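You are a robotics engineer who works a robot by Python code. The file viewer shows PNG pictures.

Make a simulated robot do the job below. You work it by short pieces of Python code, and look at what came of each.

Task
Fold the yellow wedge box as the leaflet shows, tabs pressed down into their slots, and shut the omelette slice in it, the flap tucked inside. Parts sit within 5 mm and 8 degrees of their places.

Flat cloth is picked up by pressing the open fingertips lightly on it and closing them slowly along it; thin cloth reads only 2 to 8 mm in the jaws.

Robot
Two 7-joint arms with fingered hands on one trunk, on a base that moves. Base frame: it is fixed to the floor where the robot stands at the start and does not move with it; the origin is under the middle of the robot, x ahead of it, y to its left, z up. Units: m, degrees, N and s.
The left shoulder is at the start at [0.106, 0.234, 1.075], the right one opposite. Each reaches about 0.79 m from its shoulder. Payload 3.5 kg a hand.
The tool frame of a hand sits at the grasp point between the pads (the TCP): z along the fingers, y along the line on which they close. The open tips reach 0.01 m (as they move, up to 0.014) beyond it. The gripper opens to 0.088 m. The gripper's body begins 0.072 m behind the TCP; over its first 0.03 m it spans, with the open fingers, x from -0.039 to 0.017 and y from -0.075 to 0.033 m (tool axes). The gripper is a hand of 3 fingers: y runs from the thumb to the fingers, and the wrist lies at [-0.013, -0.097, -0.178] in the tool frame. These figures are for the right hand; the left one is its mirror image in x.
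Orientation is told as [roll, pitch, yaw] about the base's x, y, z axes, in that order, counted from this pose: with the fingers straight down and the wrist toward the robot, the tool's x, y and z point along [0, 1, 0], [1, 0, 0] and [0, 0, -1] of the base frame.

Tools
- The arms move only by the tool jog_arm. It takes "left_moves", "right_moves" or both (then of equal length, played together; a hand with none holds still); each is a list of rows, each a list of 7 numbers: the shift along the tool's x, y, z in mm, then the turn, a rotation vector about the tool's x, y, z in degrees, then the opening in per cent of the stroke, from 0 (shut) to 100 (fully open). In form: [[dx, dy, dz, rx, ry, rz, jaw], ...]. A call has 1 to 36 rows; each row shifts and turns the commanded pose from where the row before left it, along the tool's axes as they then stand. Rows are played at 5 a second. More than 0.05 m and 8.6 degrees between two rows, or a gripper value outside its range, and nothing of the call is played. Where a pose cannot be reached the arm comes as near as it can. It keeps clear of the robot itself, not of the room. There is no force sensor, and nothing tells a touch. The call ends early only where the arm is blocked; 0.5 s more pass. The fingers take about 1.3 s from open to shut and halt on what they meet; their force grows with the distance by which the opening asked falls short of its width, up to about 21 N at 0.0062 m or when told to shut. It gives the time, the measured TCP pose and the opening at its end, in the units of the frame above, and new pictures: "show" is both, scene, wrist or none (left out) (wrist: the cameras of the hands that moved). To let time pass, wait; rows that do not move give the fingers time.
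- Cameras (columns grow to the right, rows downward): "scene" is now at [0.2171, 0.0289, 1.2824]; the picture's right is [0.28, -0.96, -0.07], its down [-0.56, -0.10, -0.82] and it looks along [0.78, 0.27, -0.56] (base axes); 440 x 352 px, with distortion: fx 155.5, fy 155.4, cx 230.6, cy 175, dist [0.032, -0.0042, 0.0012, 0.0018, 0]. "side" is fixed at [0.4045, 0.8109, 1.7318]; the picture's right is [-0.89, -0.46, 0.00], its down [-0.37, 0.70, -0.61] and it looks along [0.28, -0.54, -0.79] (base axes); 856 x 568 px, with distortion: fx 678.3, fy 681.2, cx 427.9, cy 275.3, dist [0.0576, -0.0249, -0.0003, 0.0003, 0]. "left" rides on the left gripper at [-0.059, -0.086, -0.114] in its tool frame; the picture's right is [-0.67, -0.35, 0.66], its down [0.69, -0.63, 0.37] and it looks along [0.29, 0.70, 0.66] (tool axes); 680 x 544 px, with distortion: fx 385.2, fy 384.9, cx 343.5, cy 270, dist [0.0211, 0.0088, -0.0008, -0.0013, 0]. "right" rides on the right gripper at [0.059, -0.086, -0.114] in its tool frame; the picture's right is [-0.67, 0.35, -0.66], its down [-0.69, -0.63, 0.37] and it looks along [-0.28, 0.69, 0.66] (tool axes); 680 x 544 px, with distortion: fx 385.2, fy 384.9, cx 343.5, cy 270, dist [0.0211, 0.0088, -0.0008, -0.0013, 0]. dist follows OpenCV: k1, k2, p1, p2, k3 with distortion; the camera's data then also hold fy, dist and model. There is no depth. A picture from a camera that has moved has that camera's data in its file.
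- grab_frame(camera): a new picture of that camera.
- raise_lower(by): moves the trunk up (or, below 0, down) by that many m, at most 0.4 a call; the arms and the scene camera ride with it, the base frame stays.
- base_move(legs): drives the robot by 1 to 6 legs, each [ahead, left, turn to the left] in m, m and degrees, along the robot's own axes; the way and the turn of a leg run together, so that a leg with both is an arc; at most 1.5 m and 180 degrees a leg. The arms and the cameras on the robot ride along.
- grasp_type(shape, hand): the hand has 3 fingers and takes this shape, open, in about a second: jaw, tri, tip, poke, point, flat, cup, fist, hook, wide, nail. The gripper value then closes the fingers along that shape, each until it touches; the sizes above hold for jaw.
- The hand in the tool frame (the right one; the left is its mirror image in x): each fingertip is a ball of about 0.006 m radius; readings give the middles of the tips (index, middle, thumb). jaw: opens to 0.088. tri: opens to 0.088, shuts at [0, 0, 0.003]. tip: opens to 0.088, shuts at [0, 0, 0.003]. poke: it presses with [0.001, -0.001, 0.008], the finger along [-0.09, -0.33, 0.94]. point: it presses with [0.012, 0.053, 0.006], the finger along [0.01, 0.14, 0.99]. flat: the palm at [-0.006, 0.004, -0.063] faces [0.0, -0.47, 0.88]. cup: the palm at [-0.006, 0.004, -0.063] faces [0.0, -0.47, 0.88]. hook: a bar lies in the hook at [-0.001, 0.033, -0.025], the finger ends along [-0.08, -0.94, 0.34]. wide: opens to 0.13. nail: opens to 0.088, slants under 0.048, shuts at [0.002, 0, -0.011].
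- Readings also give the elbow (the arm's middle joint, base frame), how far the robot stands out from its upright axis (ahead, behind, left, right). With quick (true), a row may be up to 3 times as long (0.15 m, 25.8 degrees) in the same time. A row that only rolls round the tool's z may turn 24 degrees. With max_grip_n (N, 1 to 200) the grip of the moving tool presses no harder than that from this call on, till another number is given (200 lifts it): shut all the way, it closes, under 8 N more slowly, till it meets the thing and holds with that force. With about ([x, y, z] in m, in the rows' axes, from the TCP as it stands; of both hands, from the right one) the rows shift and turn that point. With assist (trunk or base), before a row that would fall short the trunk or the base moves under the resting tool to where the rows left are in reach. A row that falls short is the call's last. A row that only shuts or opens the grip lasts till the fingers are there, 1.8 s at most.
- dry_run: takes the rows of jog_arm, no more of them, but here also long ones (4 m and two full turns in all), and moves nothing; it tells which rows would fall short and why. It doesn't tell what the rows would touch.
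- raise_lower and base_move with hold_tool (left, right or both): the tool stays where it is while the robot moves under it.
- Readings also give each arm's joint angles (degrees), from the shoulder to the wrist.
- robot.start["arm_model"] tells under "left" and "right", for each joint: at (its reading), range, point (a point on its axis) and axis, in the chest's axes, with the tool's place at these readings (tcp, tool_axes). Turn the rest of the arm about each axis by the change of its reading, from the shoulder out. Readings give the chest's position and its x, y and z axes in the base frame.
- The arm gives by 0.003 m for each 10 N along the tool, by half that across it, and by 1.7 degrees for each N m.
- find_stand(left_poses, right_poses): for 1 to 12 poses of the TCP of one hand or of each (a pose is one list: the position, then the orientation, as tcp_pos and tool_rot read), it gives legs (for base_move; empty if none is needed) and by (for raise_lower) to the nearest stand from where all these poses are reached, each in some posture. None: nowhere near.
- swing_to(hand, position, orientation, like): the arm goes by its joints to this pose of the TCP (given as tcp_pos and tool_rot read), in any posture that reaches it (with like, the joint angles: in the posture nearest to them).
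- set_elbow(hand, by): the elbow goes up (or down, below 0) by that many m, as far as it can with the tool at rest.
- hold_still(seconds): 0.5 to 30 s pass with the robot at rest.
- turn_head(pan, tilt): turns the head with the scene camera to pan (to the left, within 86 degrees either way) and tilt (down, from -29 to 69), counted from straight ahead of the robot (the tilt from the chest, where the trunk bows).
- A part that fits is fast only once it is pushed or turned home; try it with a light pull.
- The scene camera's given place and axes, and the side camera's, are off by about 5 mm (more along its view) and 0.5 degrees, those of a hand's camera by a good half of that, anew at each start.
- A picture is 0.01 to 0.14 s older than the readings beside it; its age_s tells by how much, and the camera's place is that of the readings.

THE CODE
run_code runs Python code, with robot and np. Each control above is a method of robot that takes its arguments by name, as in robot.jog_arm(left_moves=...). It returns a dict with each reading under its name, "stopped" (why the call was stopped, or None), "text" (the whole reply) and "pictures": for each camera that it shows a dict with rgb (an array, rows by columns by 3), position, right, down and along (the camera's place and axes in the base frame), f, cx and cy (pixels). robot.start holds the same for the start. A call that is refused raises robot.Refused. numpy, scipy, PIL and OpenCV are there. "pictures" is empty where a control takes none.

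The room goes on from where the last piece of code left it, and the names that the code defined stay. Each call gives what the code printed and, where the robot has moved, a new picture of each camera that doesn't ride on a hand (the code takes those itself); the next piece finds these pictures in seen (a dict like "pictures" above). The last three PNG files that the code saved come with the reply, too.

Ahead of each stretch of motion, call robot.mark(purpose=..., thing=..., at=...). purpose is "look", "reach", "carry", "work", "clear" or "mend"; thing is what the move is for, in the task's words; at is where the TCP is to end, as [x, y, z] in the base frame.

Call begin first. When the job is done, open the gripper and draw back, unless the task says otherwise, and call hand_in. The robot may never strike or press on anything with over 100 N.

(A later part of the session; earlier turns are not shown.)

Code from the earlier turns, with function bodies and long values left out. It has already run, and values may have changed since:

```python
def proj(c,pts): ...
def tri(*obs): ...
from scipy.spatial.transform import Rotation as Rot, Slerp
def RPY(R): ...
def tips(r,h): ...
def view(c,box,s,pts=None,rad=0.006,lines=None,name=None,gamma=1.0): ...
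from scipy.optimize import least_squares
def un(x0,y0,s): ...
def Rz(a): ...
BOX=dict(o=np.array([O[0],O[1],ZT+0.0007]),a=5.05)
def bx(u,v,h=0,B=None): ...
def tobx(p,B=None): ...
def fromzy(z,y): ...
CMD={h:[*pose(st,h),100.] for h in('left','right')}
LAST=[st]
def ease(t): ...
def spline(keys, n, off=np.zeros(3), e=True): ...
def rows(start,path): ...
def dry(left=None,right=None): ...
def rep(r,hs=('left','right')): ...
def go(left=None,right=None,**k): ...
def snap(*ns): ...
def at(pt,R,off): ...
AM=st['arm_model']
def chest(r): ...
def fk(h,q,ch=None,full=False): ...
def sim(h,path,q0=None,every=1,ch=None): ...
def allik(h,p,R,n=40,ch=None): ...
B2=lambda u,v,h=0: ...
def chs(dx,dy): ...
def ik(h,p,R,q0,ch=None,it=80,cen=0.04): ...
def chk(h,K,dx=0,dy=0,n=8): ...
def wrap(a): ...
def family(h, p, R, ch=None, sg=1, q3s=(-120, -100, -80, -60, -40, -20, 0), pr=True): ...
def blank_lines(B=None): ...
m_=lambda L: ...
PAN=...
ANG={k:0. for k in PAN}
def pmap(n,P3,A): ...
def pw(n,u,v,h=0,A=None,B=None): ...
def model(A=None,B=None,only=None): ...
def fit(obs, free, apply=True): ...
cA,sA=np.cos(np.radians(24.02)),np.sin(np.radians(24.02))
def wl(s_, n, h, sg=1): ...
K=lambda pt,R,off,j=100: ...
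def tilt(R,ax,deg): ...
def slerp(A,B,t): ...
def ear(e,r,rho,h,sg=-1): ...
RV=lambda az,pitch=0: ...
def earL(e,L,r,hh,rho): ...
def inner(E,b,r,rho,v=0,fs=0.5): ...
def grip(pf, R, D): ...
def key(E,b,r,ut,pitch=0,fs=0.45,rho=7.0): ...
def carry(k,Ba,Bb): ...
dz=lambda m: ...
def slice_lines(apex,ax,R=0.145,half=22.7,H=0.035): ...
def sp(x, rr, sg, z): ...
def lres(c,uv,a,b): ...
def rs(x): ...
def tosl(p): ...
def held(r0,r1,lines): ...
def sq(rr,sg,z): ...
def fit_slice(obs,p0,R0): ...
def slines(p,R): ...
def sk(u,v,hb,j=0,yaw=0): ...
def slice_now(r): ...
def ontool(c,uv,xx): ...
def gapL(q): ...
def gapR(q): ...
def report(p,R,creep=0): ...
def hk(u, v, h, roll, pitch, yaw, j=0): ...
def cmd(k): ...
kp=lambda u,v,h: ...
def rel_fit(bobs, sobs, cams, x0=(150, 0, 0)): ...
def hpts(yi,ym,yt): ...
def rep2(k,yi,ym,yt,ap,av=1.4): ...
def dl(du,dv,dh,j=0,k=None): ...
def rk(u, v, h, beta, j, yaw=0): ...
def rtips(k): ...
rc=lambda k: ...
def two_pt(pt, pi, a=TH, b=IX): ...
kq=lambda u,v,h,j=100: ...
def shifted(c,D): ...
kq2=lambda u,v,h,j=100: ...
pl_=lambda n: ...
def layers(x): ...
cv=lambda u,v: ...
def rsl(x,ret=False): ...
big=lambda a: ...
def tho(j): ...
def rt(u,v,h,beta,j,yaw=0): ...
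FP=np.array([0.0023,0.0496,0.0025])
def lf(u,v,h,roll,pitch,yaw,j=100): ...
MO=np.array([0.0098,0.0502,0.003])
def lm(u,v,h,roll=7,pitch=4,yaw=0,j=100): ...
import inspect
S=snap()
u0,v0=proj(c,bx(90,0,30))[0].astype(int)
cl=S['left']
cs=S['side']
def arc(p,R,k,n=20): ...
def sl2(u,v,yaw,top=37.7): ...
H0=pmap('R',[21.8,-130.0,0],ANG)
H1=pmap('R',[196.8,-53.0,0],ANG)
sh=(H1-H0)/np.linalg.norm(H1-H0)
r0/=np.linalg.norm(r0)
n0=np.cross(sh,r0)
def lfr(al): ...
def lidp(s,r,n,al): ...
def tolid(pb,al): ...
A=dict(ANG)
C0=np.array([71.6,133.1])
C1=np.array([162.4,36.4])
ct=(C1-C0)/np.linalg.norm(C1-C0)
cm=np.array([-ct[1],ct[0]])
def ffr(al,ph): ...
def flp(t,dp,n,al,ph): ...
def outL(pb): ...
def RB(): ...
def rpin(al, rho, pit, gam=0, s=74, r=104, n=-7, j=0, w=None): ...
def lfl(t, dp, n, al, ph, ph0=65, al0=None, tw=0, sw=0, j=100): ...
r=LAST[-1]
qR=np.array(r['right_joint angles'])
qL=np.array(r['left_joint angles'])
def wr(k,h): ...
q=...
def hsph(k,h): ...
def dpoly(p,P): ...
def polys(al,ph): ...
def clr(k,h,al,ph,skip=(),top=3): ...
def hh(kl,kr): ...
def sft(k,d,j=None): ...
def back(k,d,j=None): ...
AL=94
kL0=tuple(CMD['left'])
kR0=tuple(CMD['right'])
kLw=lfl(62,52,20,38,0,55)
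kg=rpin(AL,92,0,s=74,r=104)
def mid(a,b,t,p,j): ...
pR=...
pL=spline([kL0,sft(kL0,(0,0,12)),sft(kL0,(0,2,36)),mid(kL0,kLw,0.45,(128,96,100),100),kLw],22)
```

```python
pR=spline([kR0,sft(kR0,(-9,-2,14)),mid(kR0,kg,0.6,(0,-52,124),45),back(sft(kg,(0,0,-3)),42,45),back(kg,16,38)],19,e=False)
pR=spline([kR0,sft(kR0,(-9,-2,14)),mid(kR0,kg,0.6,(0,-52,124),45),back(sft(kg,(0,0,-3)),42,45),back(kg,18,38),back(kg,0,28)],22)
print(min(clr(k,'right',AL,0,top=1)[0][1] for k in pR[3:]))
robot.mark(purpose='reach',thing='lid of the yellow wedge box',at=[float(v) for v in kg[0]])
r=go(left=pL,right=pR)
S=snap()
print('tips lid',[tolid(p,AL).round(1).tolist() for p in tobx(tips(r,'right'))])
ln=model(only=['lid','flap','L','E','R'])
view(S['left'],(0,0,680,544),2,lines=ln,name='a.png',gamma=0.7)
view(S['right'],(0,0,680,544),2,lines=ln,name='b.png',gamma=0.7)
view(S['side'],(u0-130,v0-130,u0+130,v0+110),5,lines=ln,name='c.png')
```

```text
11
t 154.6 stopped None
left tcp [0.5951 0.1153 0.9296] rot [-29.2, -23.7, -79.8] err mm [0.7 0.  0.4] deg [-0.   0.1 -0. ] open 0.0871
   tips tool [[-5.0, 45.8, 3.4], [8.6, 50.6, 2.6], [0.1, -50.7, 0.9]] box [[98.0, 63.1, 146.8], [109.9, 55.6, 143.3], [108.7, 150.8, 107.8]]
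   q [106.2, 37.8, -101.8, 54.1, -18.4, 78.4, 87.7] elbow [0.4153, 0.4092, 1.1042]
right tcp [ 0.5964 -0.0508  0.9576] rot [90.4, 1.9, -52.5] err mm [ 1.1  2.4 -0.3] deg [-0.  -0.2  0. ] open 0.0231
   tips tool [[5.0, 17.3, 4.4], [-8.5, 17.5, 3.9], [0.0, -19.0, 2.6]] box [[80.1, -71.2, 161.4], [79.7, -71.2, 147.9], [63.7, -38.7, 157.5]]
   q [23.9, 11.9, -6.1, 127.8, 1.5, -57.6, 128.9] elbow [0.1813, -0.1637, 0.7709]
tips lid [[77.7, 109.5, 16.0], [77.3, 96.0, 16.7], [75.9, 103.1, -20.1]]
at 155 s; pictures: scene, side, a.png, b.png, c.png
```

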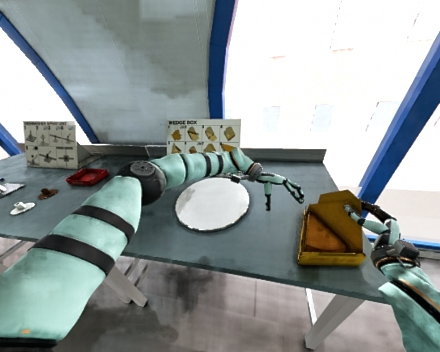

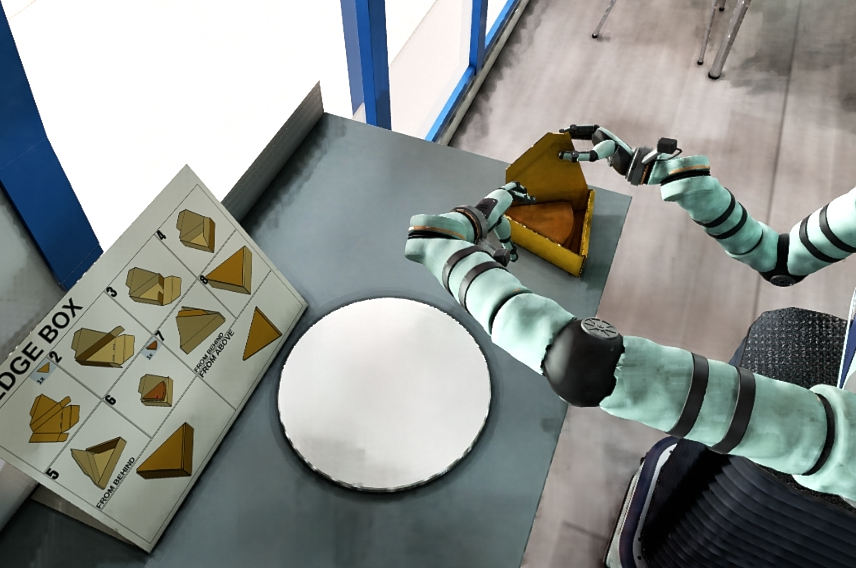

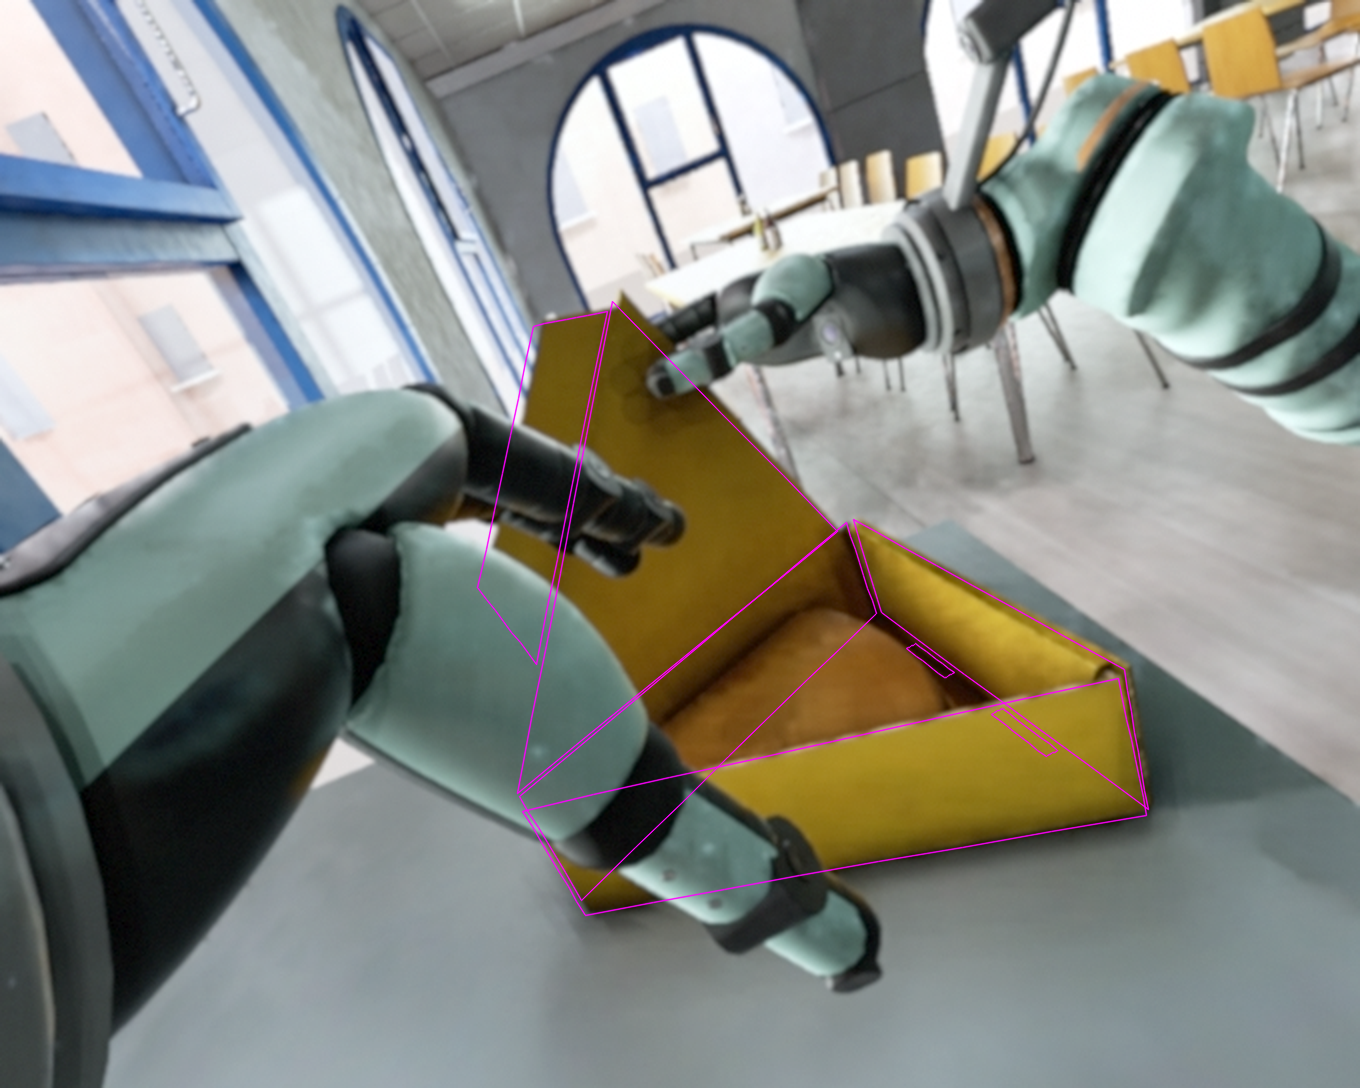

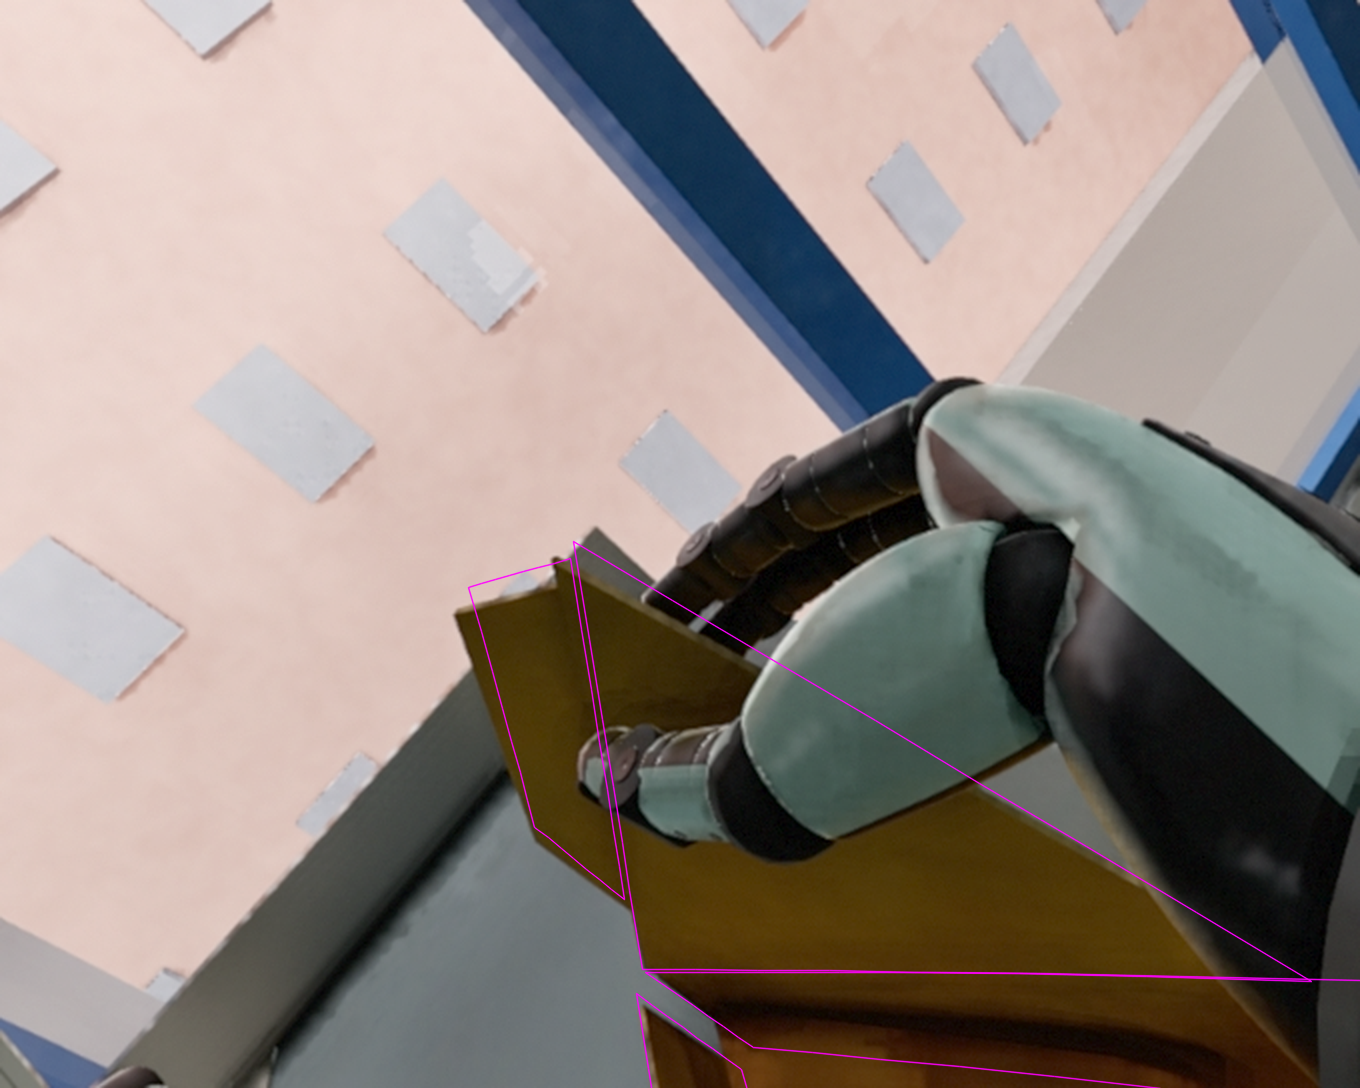

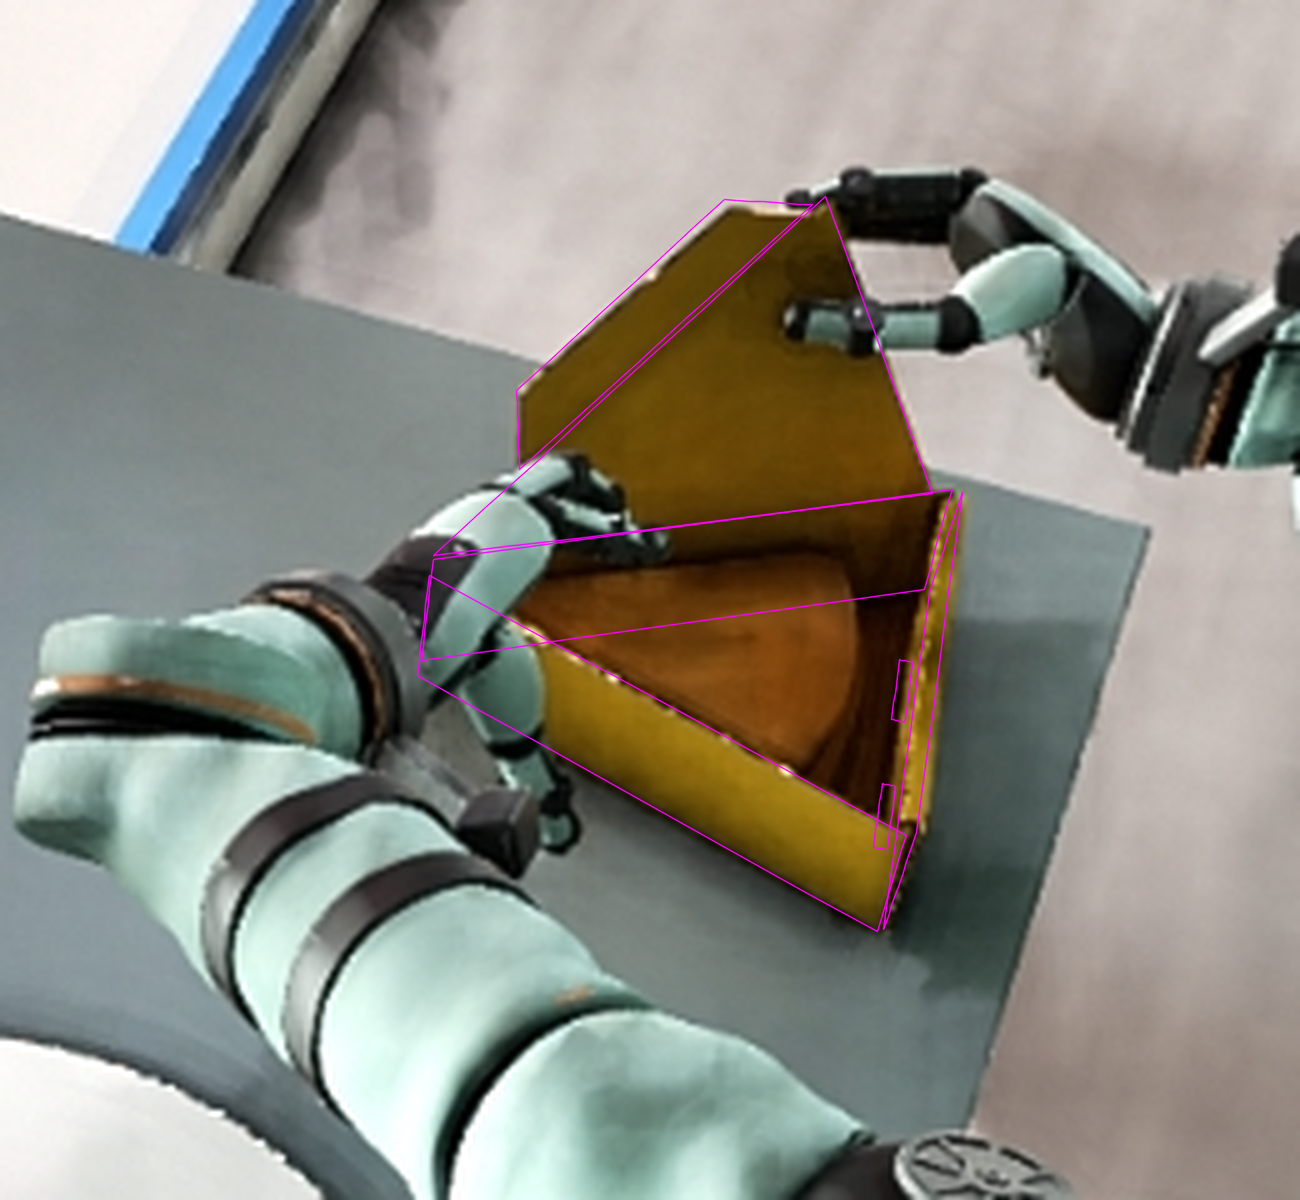

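```python
cl,cr,cs=S['left'],S['right'],S['side']; U2=un(0,0,2); Us=un(u0-130,v0-130,5)
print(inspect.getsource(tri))
for nm,ob in dict(corner=[(cl,U2(622,291)),(cr,U2(552,558)),(cs,Us(826,203))],fl_near=[(cl,U2(541,321)),(cr,U2(455,612)),(cs,Us(728,208))],fl_tip=[(cr,U2(535,840)),(cs,Us(517,395))]).items():
    try: p=tri(ob)
    except Exception as e: p=tri(*ob)
    p=p[0] if isinstance(p,tuple) else p
    print(nm,tobx(p).round(1),tolid(tobx(p),AL).round(1),[(proj(c,p)[0]-uv).round(1) for c,uv in ob])
view(cl,(220,120,620,480),3.3,name='a.png',gamma=0.7)
view(cr,(200,240,520,544),4,name='b.png',gamma=0.5,pts=list(tips(r,'right')))
```

```text
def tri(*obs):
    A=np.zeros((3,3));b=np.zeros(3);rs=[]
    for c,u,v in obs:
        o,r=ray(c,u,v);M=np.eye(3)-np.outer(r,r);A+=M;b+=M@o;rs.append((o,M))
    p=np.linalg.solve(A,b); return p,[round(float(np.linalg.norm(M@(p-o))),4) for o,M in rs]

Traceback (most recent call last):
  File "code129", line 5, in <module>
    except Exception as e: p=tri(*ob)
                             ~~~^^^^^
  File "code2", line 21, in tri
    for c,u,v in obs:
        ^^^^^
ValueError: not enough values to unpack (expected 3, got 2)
at 155 s; pictures: none, as the robot has not moved
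```

```python
def T3(ob): return tri(*[(c,*uv) for c,uv in ob])[0]
for nm,ob in dict(corner=[(cl,U2(622,291)),(cr,U2(552,558)),(cs,Us(826,203))],fl_near=[(cl,U2(541,321)),(cr,U2(455,612)),(cs,Us(728,208))],fl_tip=[(cr,U2(535,840)),(cs,Us(517,395))]).items():
    p=T3(ob)
    print(nm,tobx(p).round(1),tolid(tobx(p),AL).round(1),[(proj(c,p)[0]-uv).round(1) for c,uv in ob])
view(cl,(220,120,620,480),3.3,name='a.png',gamma=0.7,pts=list(tips(r,'right'))+list(tips(r,'left')))
view(cr,(200,240,520,544),4,name='b.png',gamma=0.5,pts=list(tips(r,'right')))
```

```text
corner [ 63.5 -58.8 190.2] [ 67.7 137.   -4.2] [array([-1.8,  1.3]), array([-1.3, -0.7]), array([1. , 0.3])]
fl_near [ 95.2 -45.2 192.7] [102.2 139.3  -3.8] [array([-0.2,  0.9]), array([-1.3, -2.7]), array([0.2, 0.6])]
fl_tip [153.2 -17.  123.4] [166.3  69.8  -1.1] [array([-0.3, -1.8]), array([0.1, 0.6])]
at 155 s; pictures: a.png, b.png
```

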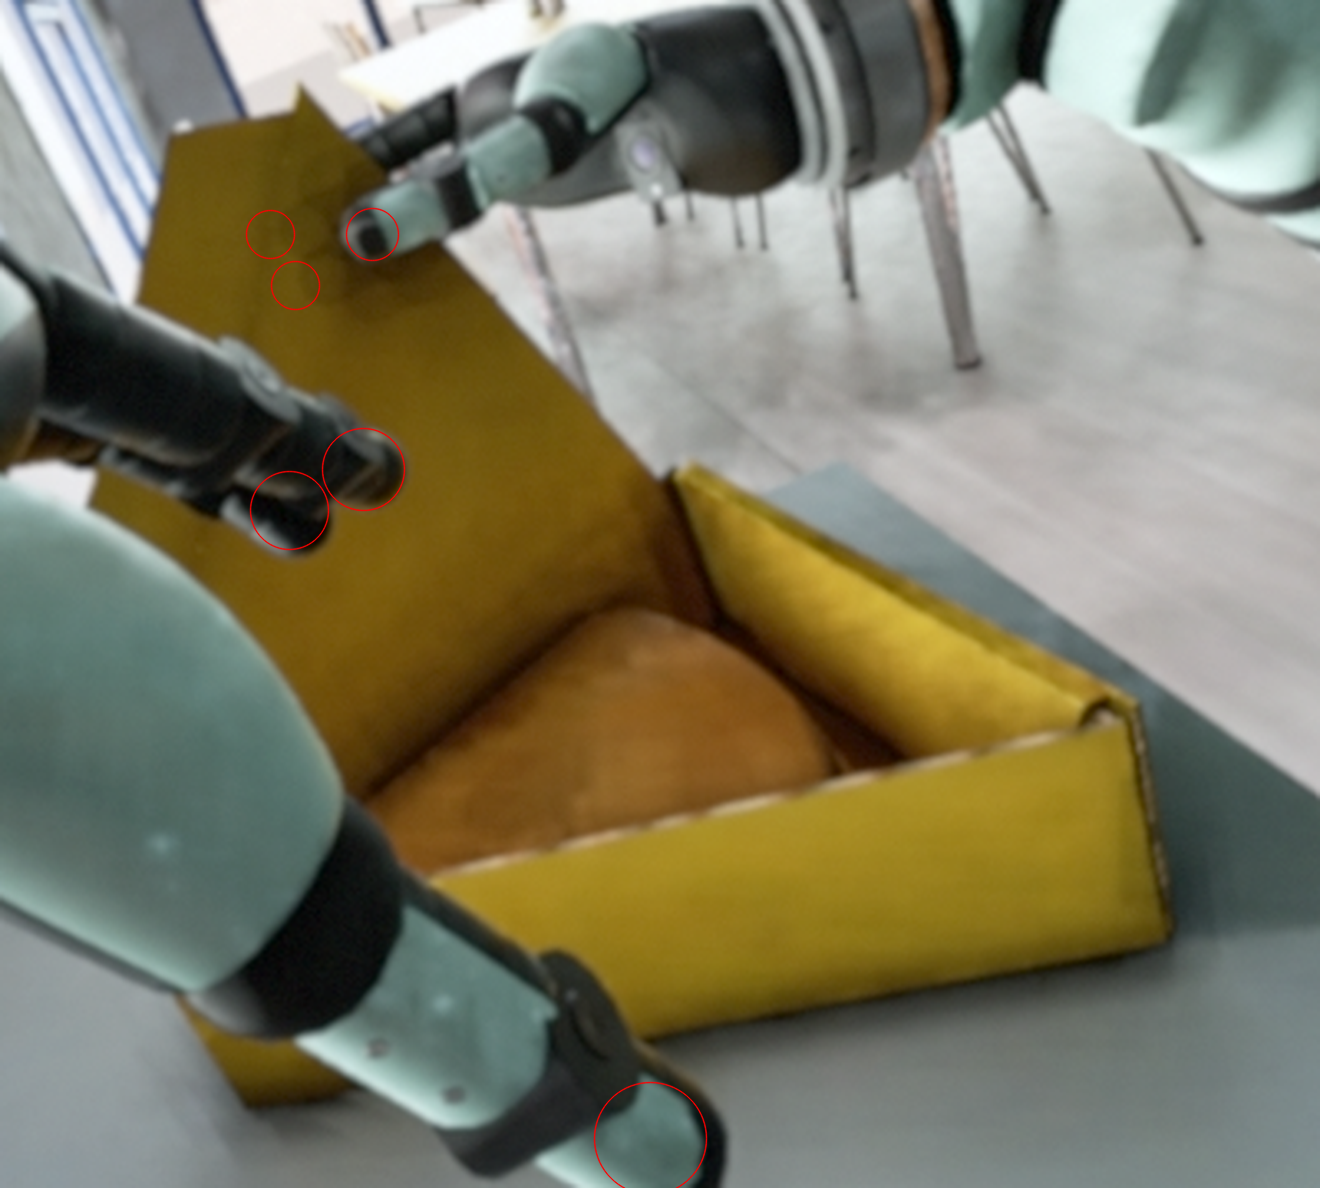

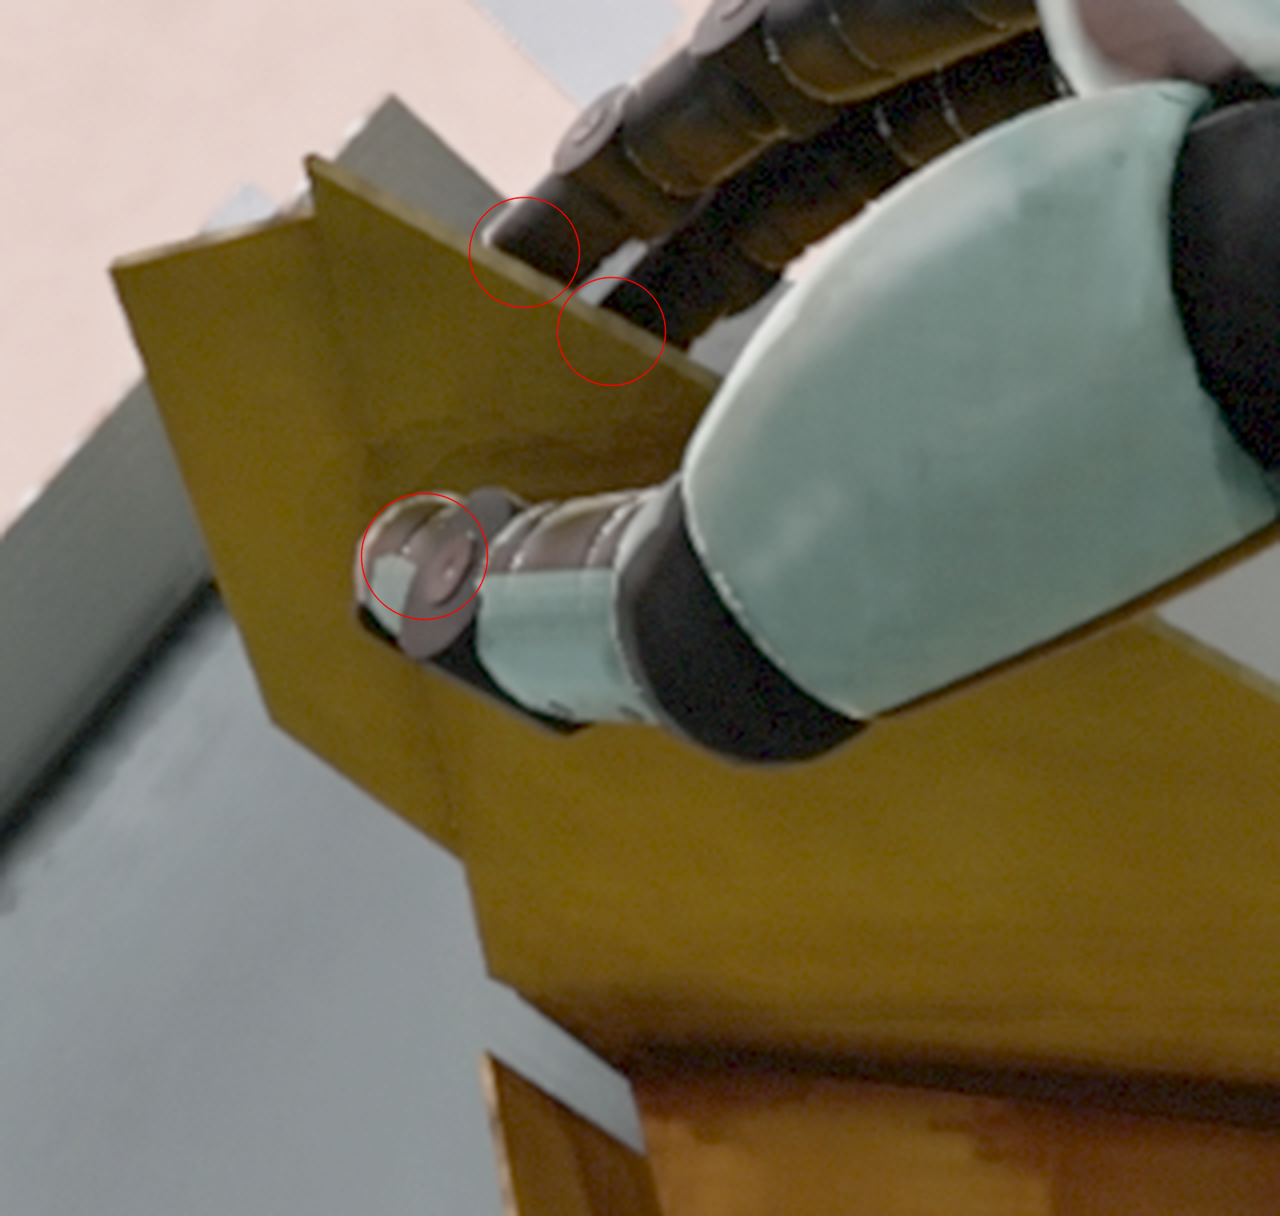

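```python
bR=np.array([0.0011,0.0024,-0.0003]); bL=np.array([0.0007,0,0.0004])
def unb(k,b): return (k[0]-b,k[1],k[2])
RHO=lambda al:np.interp(al,[17,38,50,66,80,92.5],[40,56,61,68,79,92]); PIT=lambda al:np.interp(al,[17,38,66,92.5],[14,9,3,0])
rp=lambda al,**k:unb(rpin(al,RHO(al),PIT(al),s=75.5,r=103,**k),bR)
t=np.linspace(0,1,14)[1:]; als=92.5+(38-92.5)*(0.35*t+0.65*ease(t))
kc=(CMD['right'][0],CMD['right'][1],0)
pR=[kc]+[rp(al) for al in als]
print((rp(92.5)[0]-kc[0])*1000)
for al in list(als[::3])+[38,25,17]:
    k=rp(al); P=polys(al,0)
    print(round(al),tobx(k[0]).round(0),clr(k,'right',al,0 if al>37 else 103,skip=('thT','midT','idxT'),top=4),clr(CMD['left'],'left',al,0,top=1),hh(CMD['left'],k))
dry(right=pR+[rp(30),rp(24),rp(17)])
```

```text
[-1.6346  0.7708 -0.7181]
90 [ 65. -55. 157.] [('thM-lid', 9), ('idxM-lid', 12), ('midM-lid', 12), ('idxM-flap', 23)] [('midT-flap', 74)] (100, 'idxT', 'thT')
79 [ 56. -35. 155.] [('thM-lid', 8), ('idxM-lid', 12), ('midM-lid', 12), ('thB-lid', 22)] [('midT-flap', 56)] (85, 'idxT', 'thT')
62 [ 46. -11. 145.] [('thM-lid', 7), ('midM-lid', 12), ('idxM-lid', 13), ('thB-lid', 21)] [('midT-flap', 32)] (71, 'idxT', 'thT')
47 [ 38.   8. 129.] [('thM-lid', 5), ('midM-lid', 12), ('idxM-lid', 15), ('thB-lid', 20)] [('idxT-flap', 20)] (65, 'idxT', 'idxT')
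38 [ 34.  18. 117.] [('thM-lid', 4), ('midM-lid', 11), ('idxM-lid', 16), ('thB-lid', 18)] [('midT-flap', 26)] (65, 'idxT', 'idxT')
38 [ 34.  18. 117.] [('thM-lid', 4), ('midM-lid', 11), ('idxM-lid', 16), ('thB-lid', 18)] [('midT-flap', 26)] (65, 'idxT', 'idxT')
25 [30. 29. 98.] [('thM-lid', 2), ('midM-lid', 10), ('idxM-lid', 16), ('thB-lid', 17)] [('midT-flap', 44)] (71, 'idxT', 'idxT')
17 [28. 33. 85.] [('thM-lid', 1), ('thM-E', 9), ('thM-S', 9), ('thB-E', 10)] [('midT-flap', 57)] (77, 'idxT', 'idxM')
{'right_moves': (17, (np.float64(13.7), np.float64(6.4)))}
every row is in reach
right fingertips at the last pose, as now bent (base frame): [[0.547, 0.029, 0.902], [0.554, 0.02, 0.893], [0.527, 0.037, 0.872]]
at 155 s; pictures: scene, side
```

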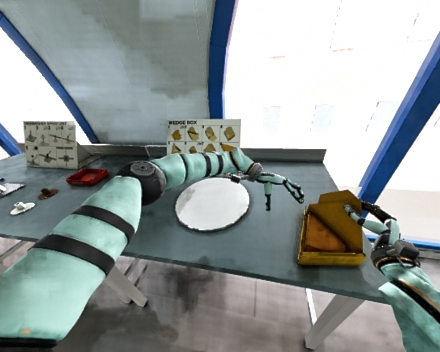

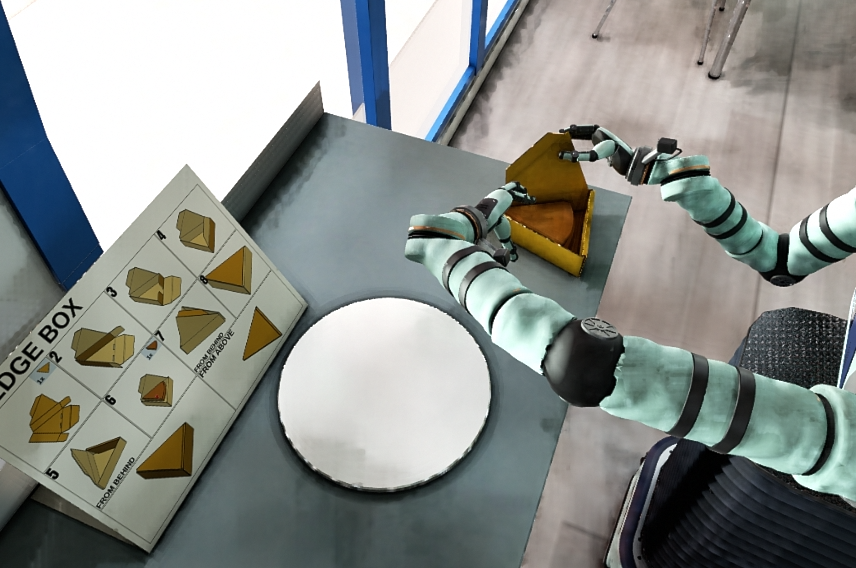

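```python
robot.mark(purpose='work',thing='lid of the yellow wedge box',at=[float(v) for v in pR[-1][0]])
r=go(right=pR,max_grip_n=8)
S=snap(); AL=38
print('tips lid',[tolid(p,AL).round(1).tolist() for p in tobx(tips(r,'right'))])
def setl(al,ph): ANG['lid']=90-al-(ANG['R']-90); ANG['flap']=ph
setl(AL,0)
ln=model(only=['lid','flap','L','E','R'])
view(S['left'],(180,150,640,500),2.9,lines=ln,name='a.png',gamma=0.7)
view(S['right'],(100,160,560,544),2.9,lines=ln,name='b.png',gamma=0.6)
view(S['side'],(u0-130,v0-130,u0+130,v0+110),5,lines=ln,name='c.png')
```

```text
t 158.8 stopped None
left tcp [0.5948 0.1154 0.9299] rot [-29.2, -23.7, -79.8] err mm [0.4 0.1 0.7] deg [-0.   0.1 -0. ] open 0.0871
   tips tool [[-5.0, 45.8, 3.4], [8.6, 50.6, 2.6], [0.1, -50.7, 0.9]] box [[97.7, 63.2, 147.1], [109.6, 55.8, 143.6], [108.4, 151.0, 108.1]]
   q [106.2, 37.7, -101.9, 53.8, -18.4, 78.5, 87.6] elbow [0.4168, 0.4072, 1.1034]
right tcp [0.5457 0.0165 0.9197] rot [84.3, -33.8, -41.9] err mm [0.8 2.6 2.4] deg [-0.1 -0.2 -0. ] open 0.0002
   tips tool [[5.5, 0.8, 3.2], [-8.2, 4.7, 3.9], [-0.7, -8.2, 1.5]] box [[37.2, 24.1, 123.7], [42.8, 14.8, 114.5], [32.9, 26.2, 113.7]]
   q [13.9, 17.9, -18.5, 124.1, -37.0, -23.2, 119.5] elbow [0.1288, -0.1961, 0.7679]
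tips lid [[77.2, 107.2, 5.7], [78.5, 93.0, 5.0], [74.1, 103.9, -4.4]]
at 159 s; pictures: scene, side, a.png, b.png, c.png
```

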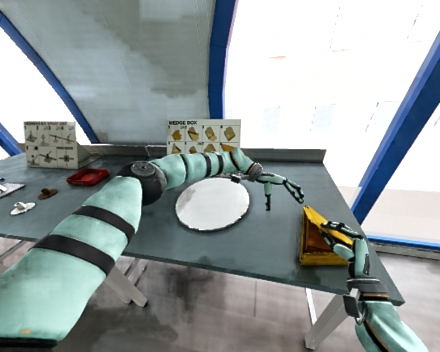

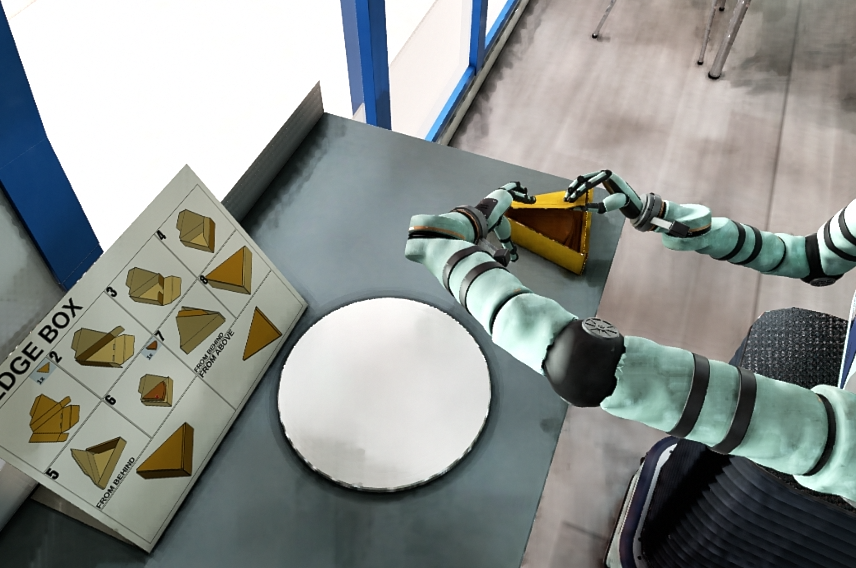

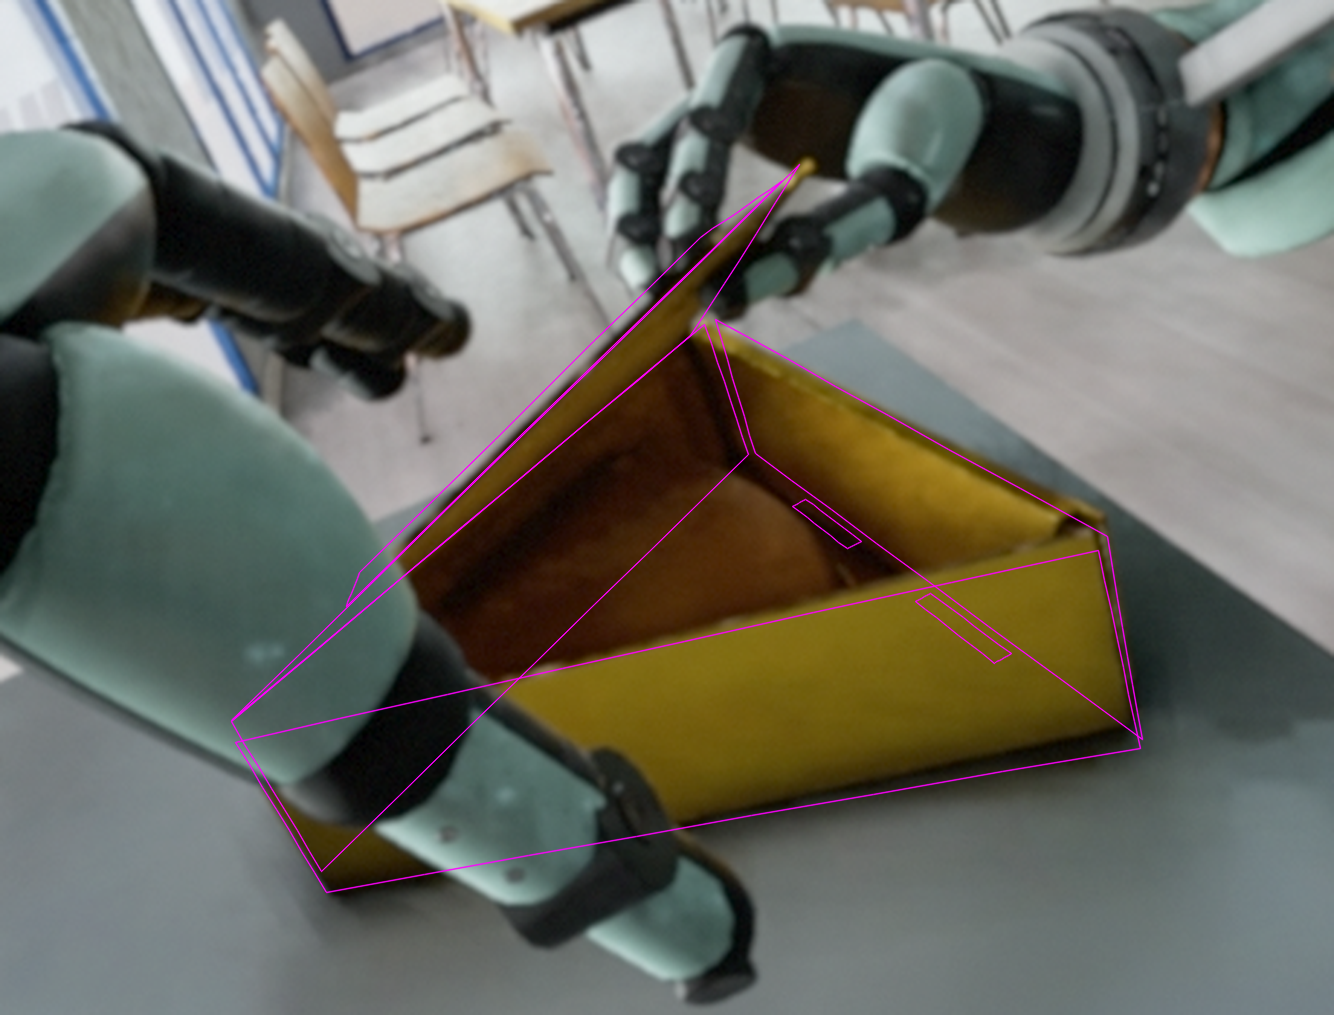

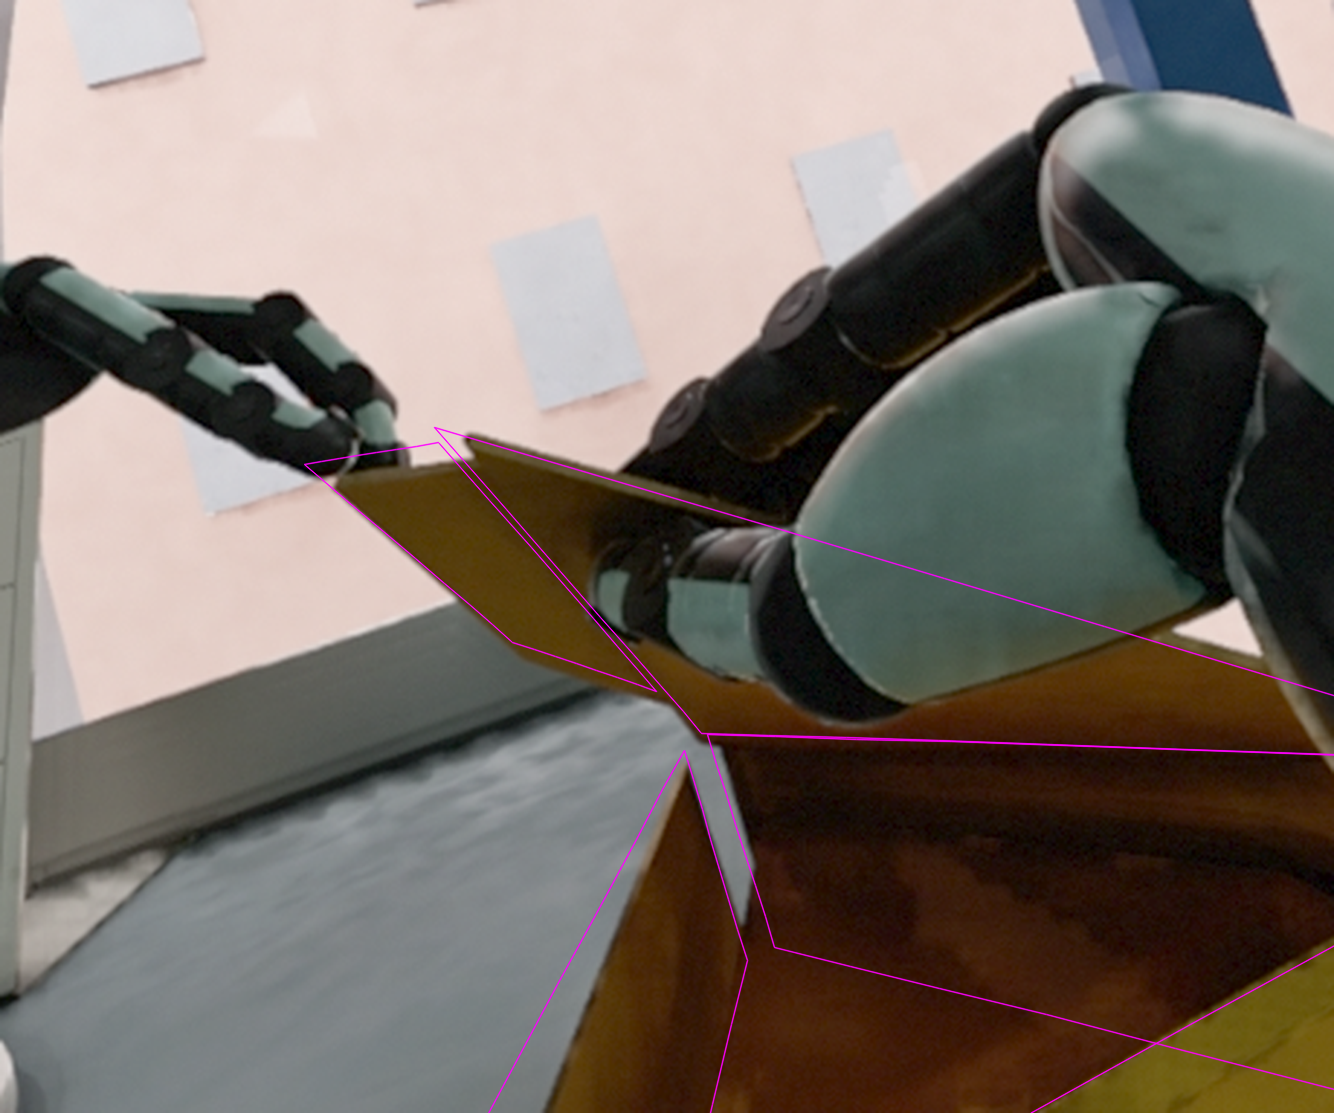

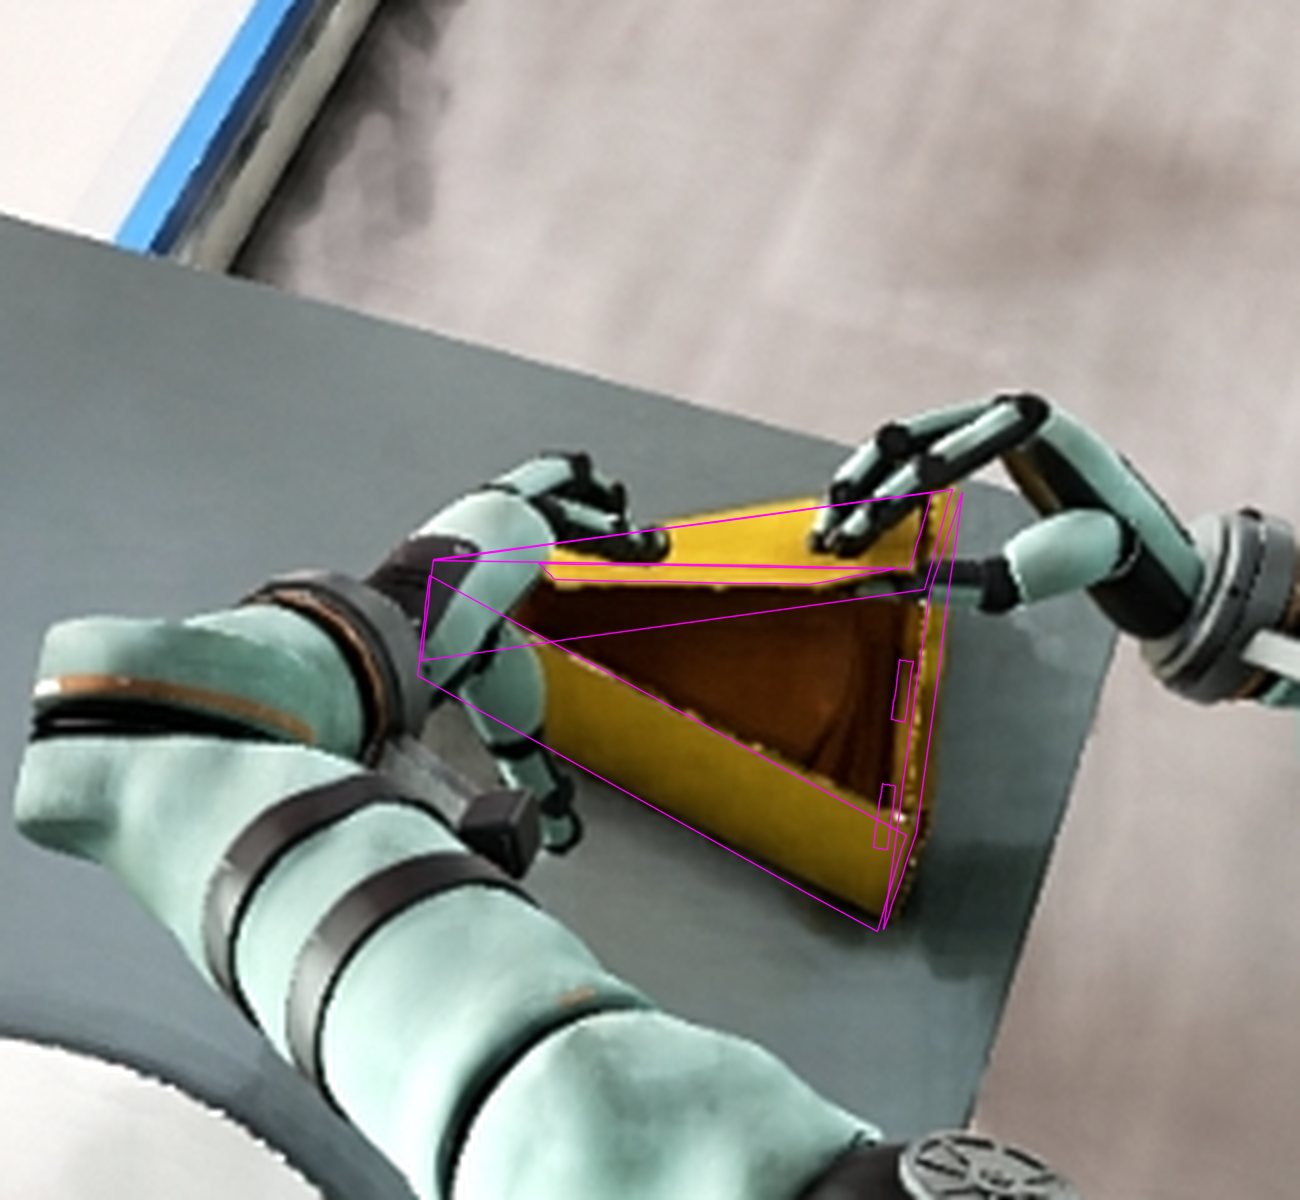

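```python
cl,cr,cs=S['left'],S['right'],S['side']
view(cl,(400,190,600,420),5.5,name='a.png',gamma=0.6)
view(cr,(190,280,400,544),5,name='b.png',gamma=0.5)
Ul=un(180,150,2.9); Ur=un(100,160,2.9)
def fit6(obs,free=('lid',),cw=1.0):
    cams=list({id(o[0]):o[0] for o in obs}.values()); nf=len(free)
    def mk(x):
        A=dict(ANG)
        for k,v in zip(free,x[6:6+nf]): A[k]+=v
        Rm=Rot.from_rotvec(x[3:6],degrees=True).as_matrix()
        return A,(lambda n,p:bx(*(Rm@pmap(n,[*p,0],A)+x[:3])))
    def rs(x):
        A,f=mk(x); o=[]; D={id(c):x[6+nf+3*i:9+nf+3*i]/1000 for i,c in enumerate(cams)}
        for c,uv,n,p in obs:
            if np.ndim(p)==1: o+=list(proj(c,f(n,p)+D[id(c)])[0]-uv)
            else: o.append(lres(c,uv,f(n,p[0])+D[id(c)],f(n,p[1])+D[id(c)]))
        return np.r_[o,x[6+nf:]*cw]
    so=least_squares(rs,np.zeros(6+nf+3*len(cams)),loss='soft_l1',f_scale=1.5); A,f=mk(so.x)
    print('res',rs(so.x).round(1)); print('shift',so.x[:3].round(1),'rot',so.x[3:6].round(1),{k:round(float(A[k]),1) for k in free},'alpha %.1f'%(90-A['lid']-(A['R']-90)))
    print('floor corners',[tobx(f('floor',p)).round(1).tolist() for p in PAN['floor'][3]])
    return A,f,so.x
LT=((21.2,129.7),(196.2,51.8)); LB=((0,81.8),(175,3.8))
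obs=[(cl,Ul(1135,728),'floor',(0,81.8)),(cl,Ul(1095,533),'L',(21.2,129.7)),(cl,Ul(1105,517),'E',(-55.2,80.3)),(cl,Ul(812,162),'lid',(138.1,-226.9)),(cl,Ul(325,888),'floor',(175,3.8)),
 (cl,Ul(545,670),'L',LT),(cl,Ul(900,577),'L',LT),(cl,Ul(700,322),'R',(21.8,-130)),
 (cr,Ur(466,436),'lid',(138.1,-226.9)),(cr,Ur(335,485),'flap',(171.6,-216.6)),(cr,Ur(522,657),'flap',(202.8,-128.3)),(cr,Ur(668,703),'flap',(185.1,-97.9)),(cr,Ur(688,765),'L',(196.2,51.8)),(cr,Ur(548,1110),'L',LT),
 (cs,Us(903,815),'L',(21.2,129.7)),(cs,Us(880,915),'floor',(0,81.8)),(cs,Us(945,492),'R',(21.8,-130))]
A,f,x=fit6(obs,('lid','flap'))
for n,p in(('flap',(140.9,-223)),('flap',(185.1,-97.9))): print(tolid(tobx(f(n,p)),38).round(1))
```

```text
res [ 0.2 -0.4  0.5  0.1 -0.1  1.1 -2.1  0.   3.4  0.2 -1.3  0.9 -1.1 -0.4  3.8  1.7 -1.8 -0.7  0.2  0.3 -0.3 -0.3  0.7 -1.5  2.2  1.8  2.1  0.6  1.3 -0.  -2.7
 -0.6  0.1  0.7 -0.8 -0.  -0.8  2.  -0.1  0.1]
shift [-1.5 -5.8 -1.7] rot [-0.4 -0.   1.6] {'lid': 51.6, 'flap': 1.3} alpha 37.8
floor corners [[-3.8, 75.9, -2.2], [173.3, 3.0, -1.6], [173.5, -4.6, -1.5], [0.8, -87.6, -1.1]]
[ 67.2 129.7  -0.3]
[160.   35.   -1.1]
at 159 s; pictures: a.png, b.png
```

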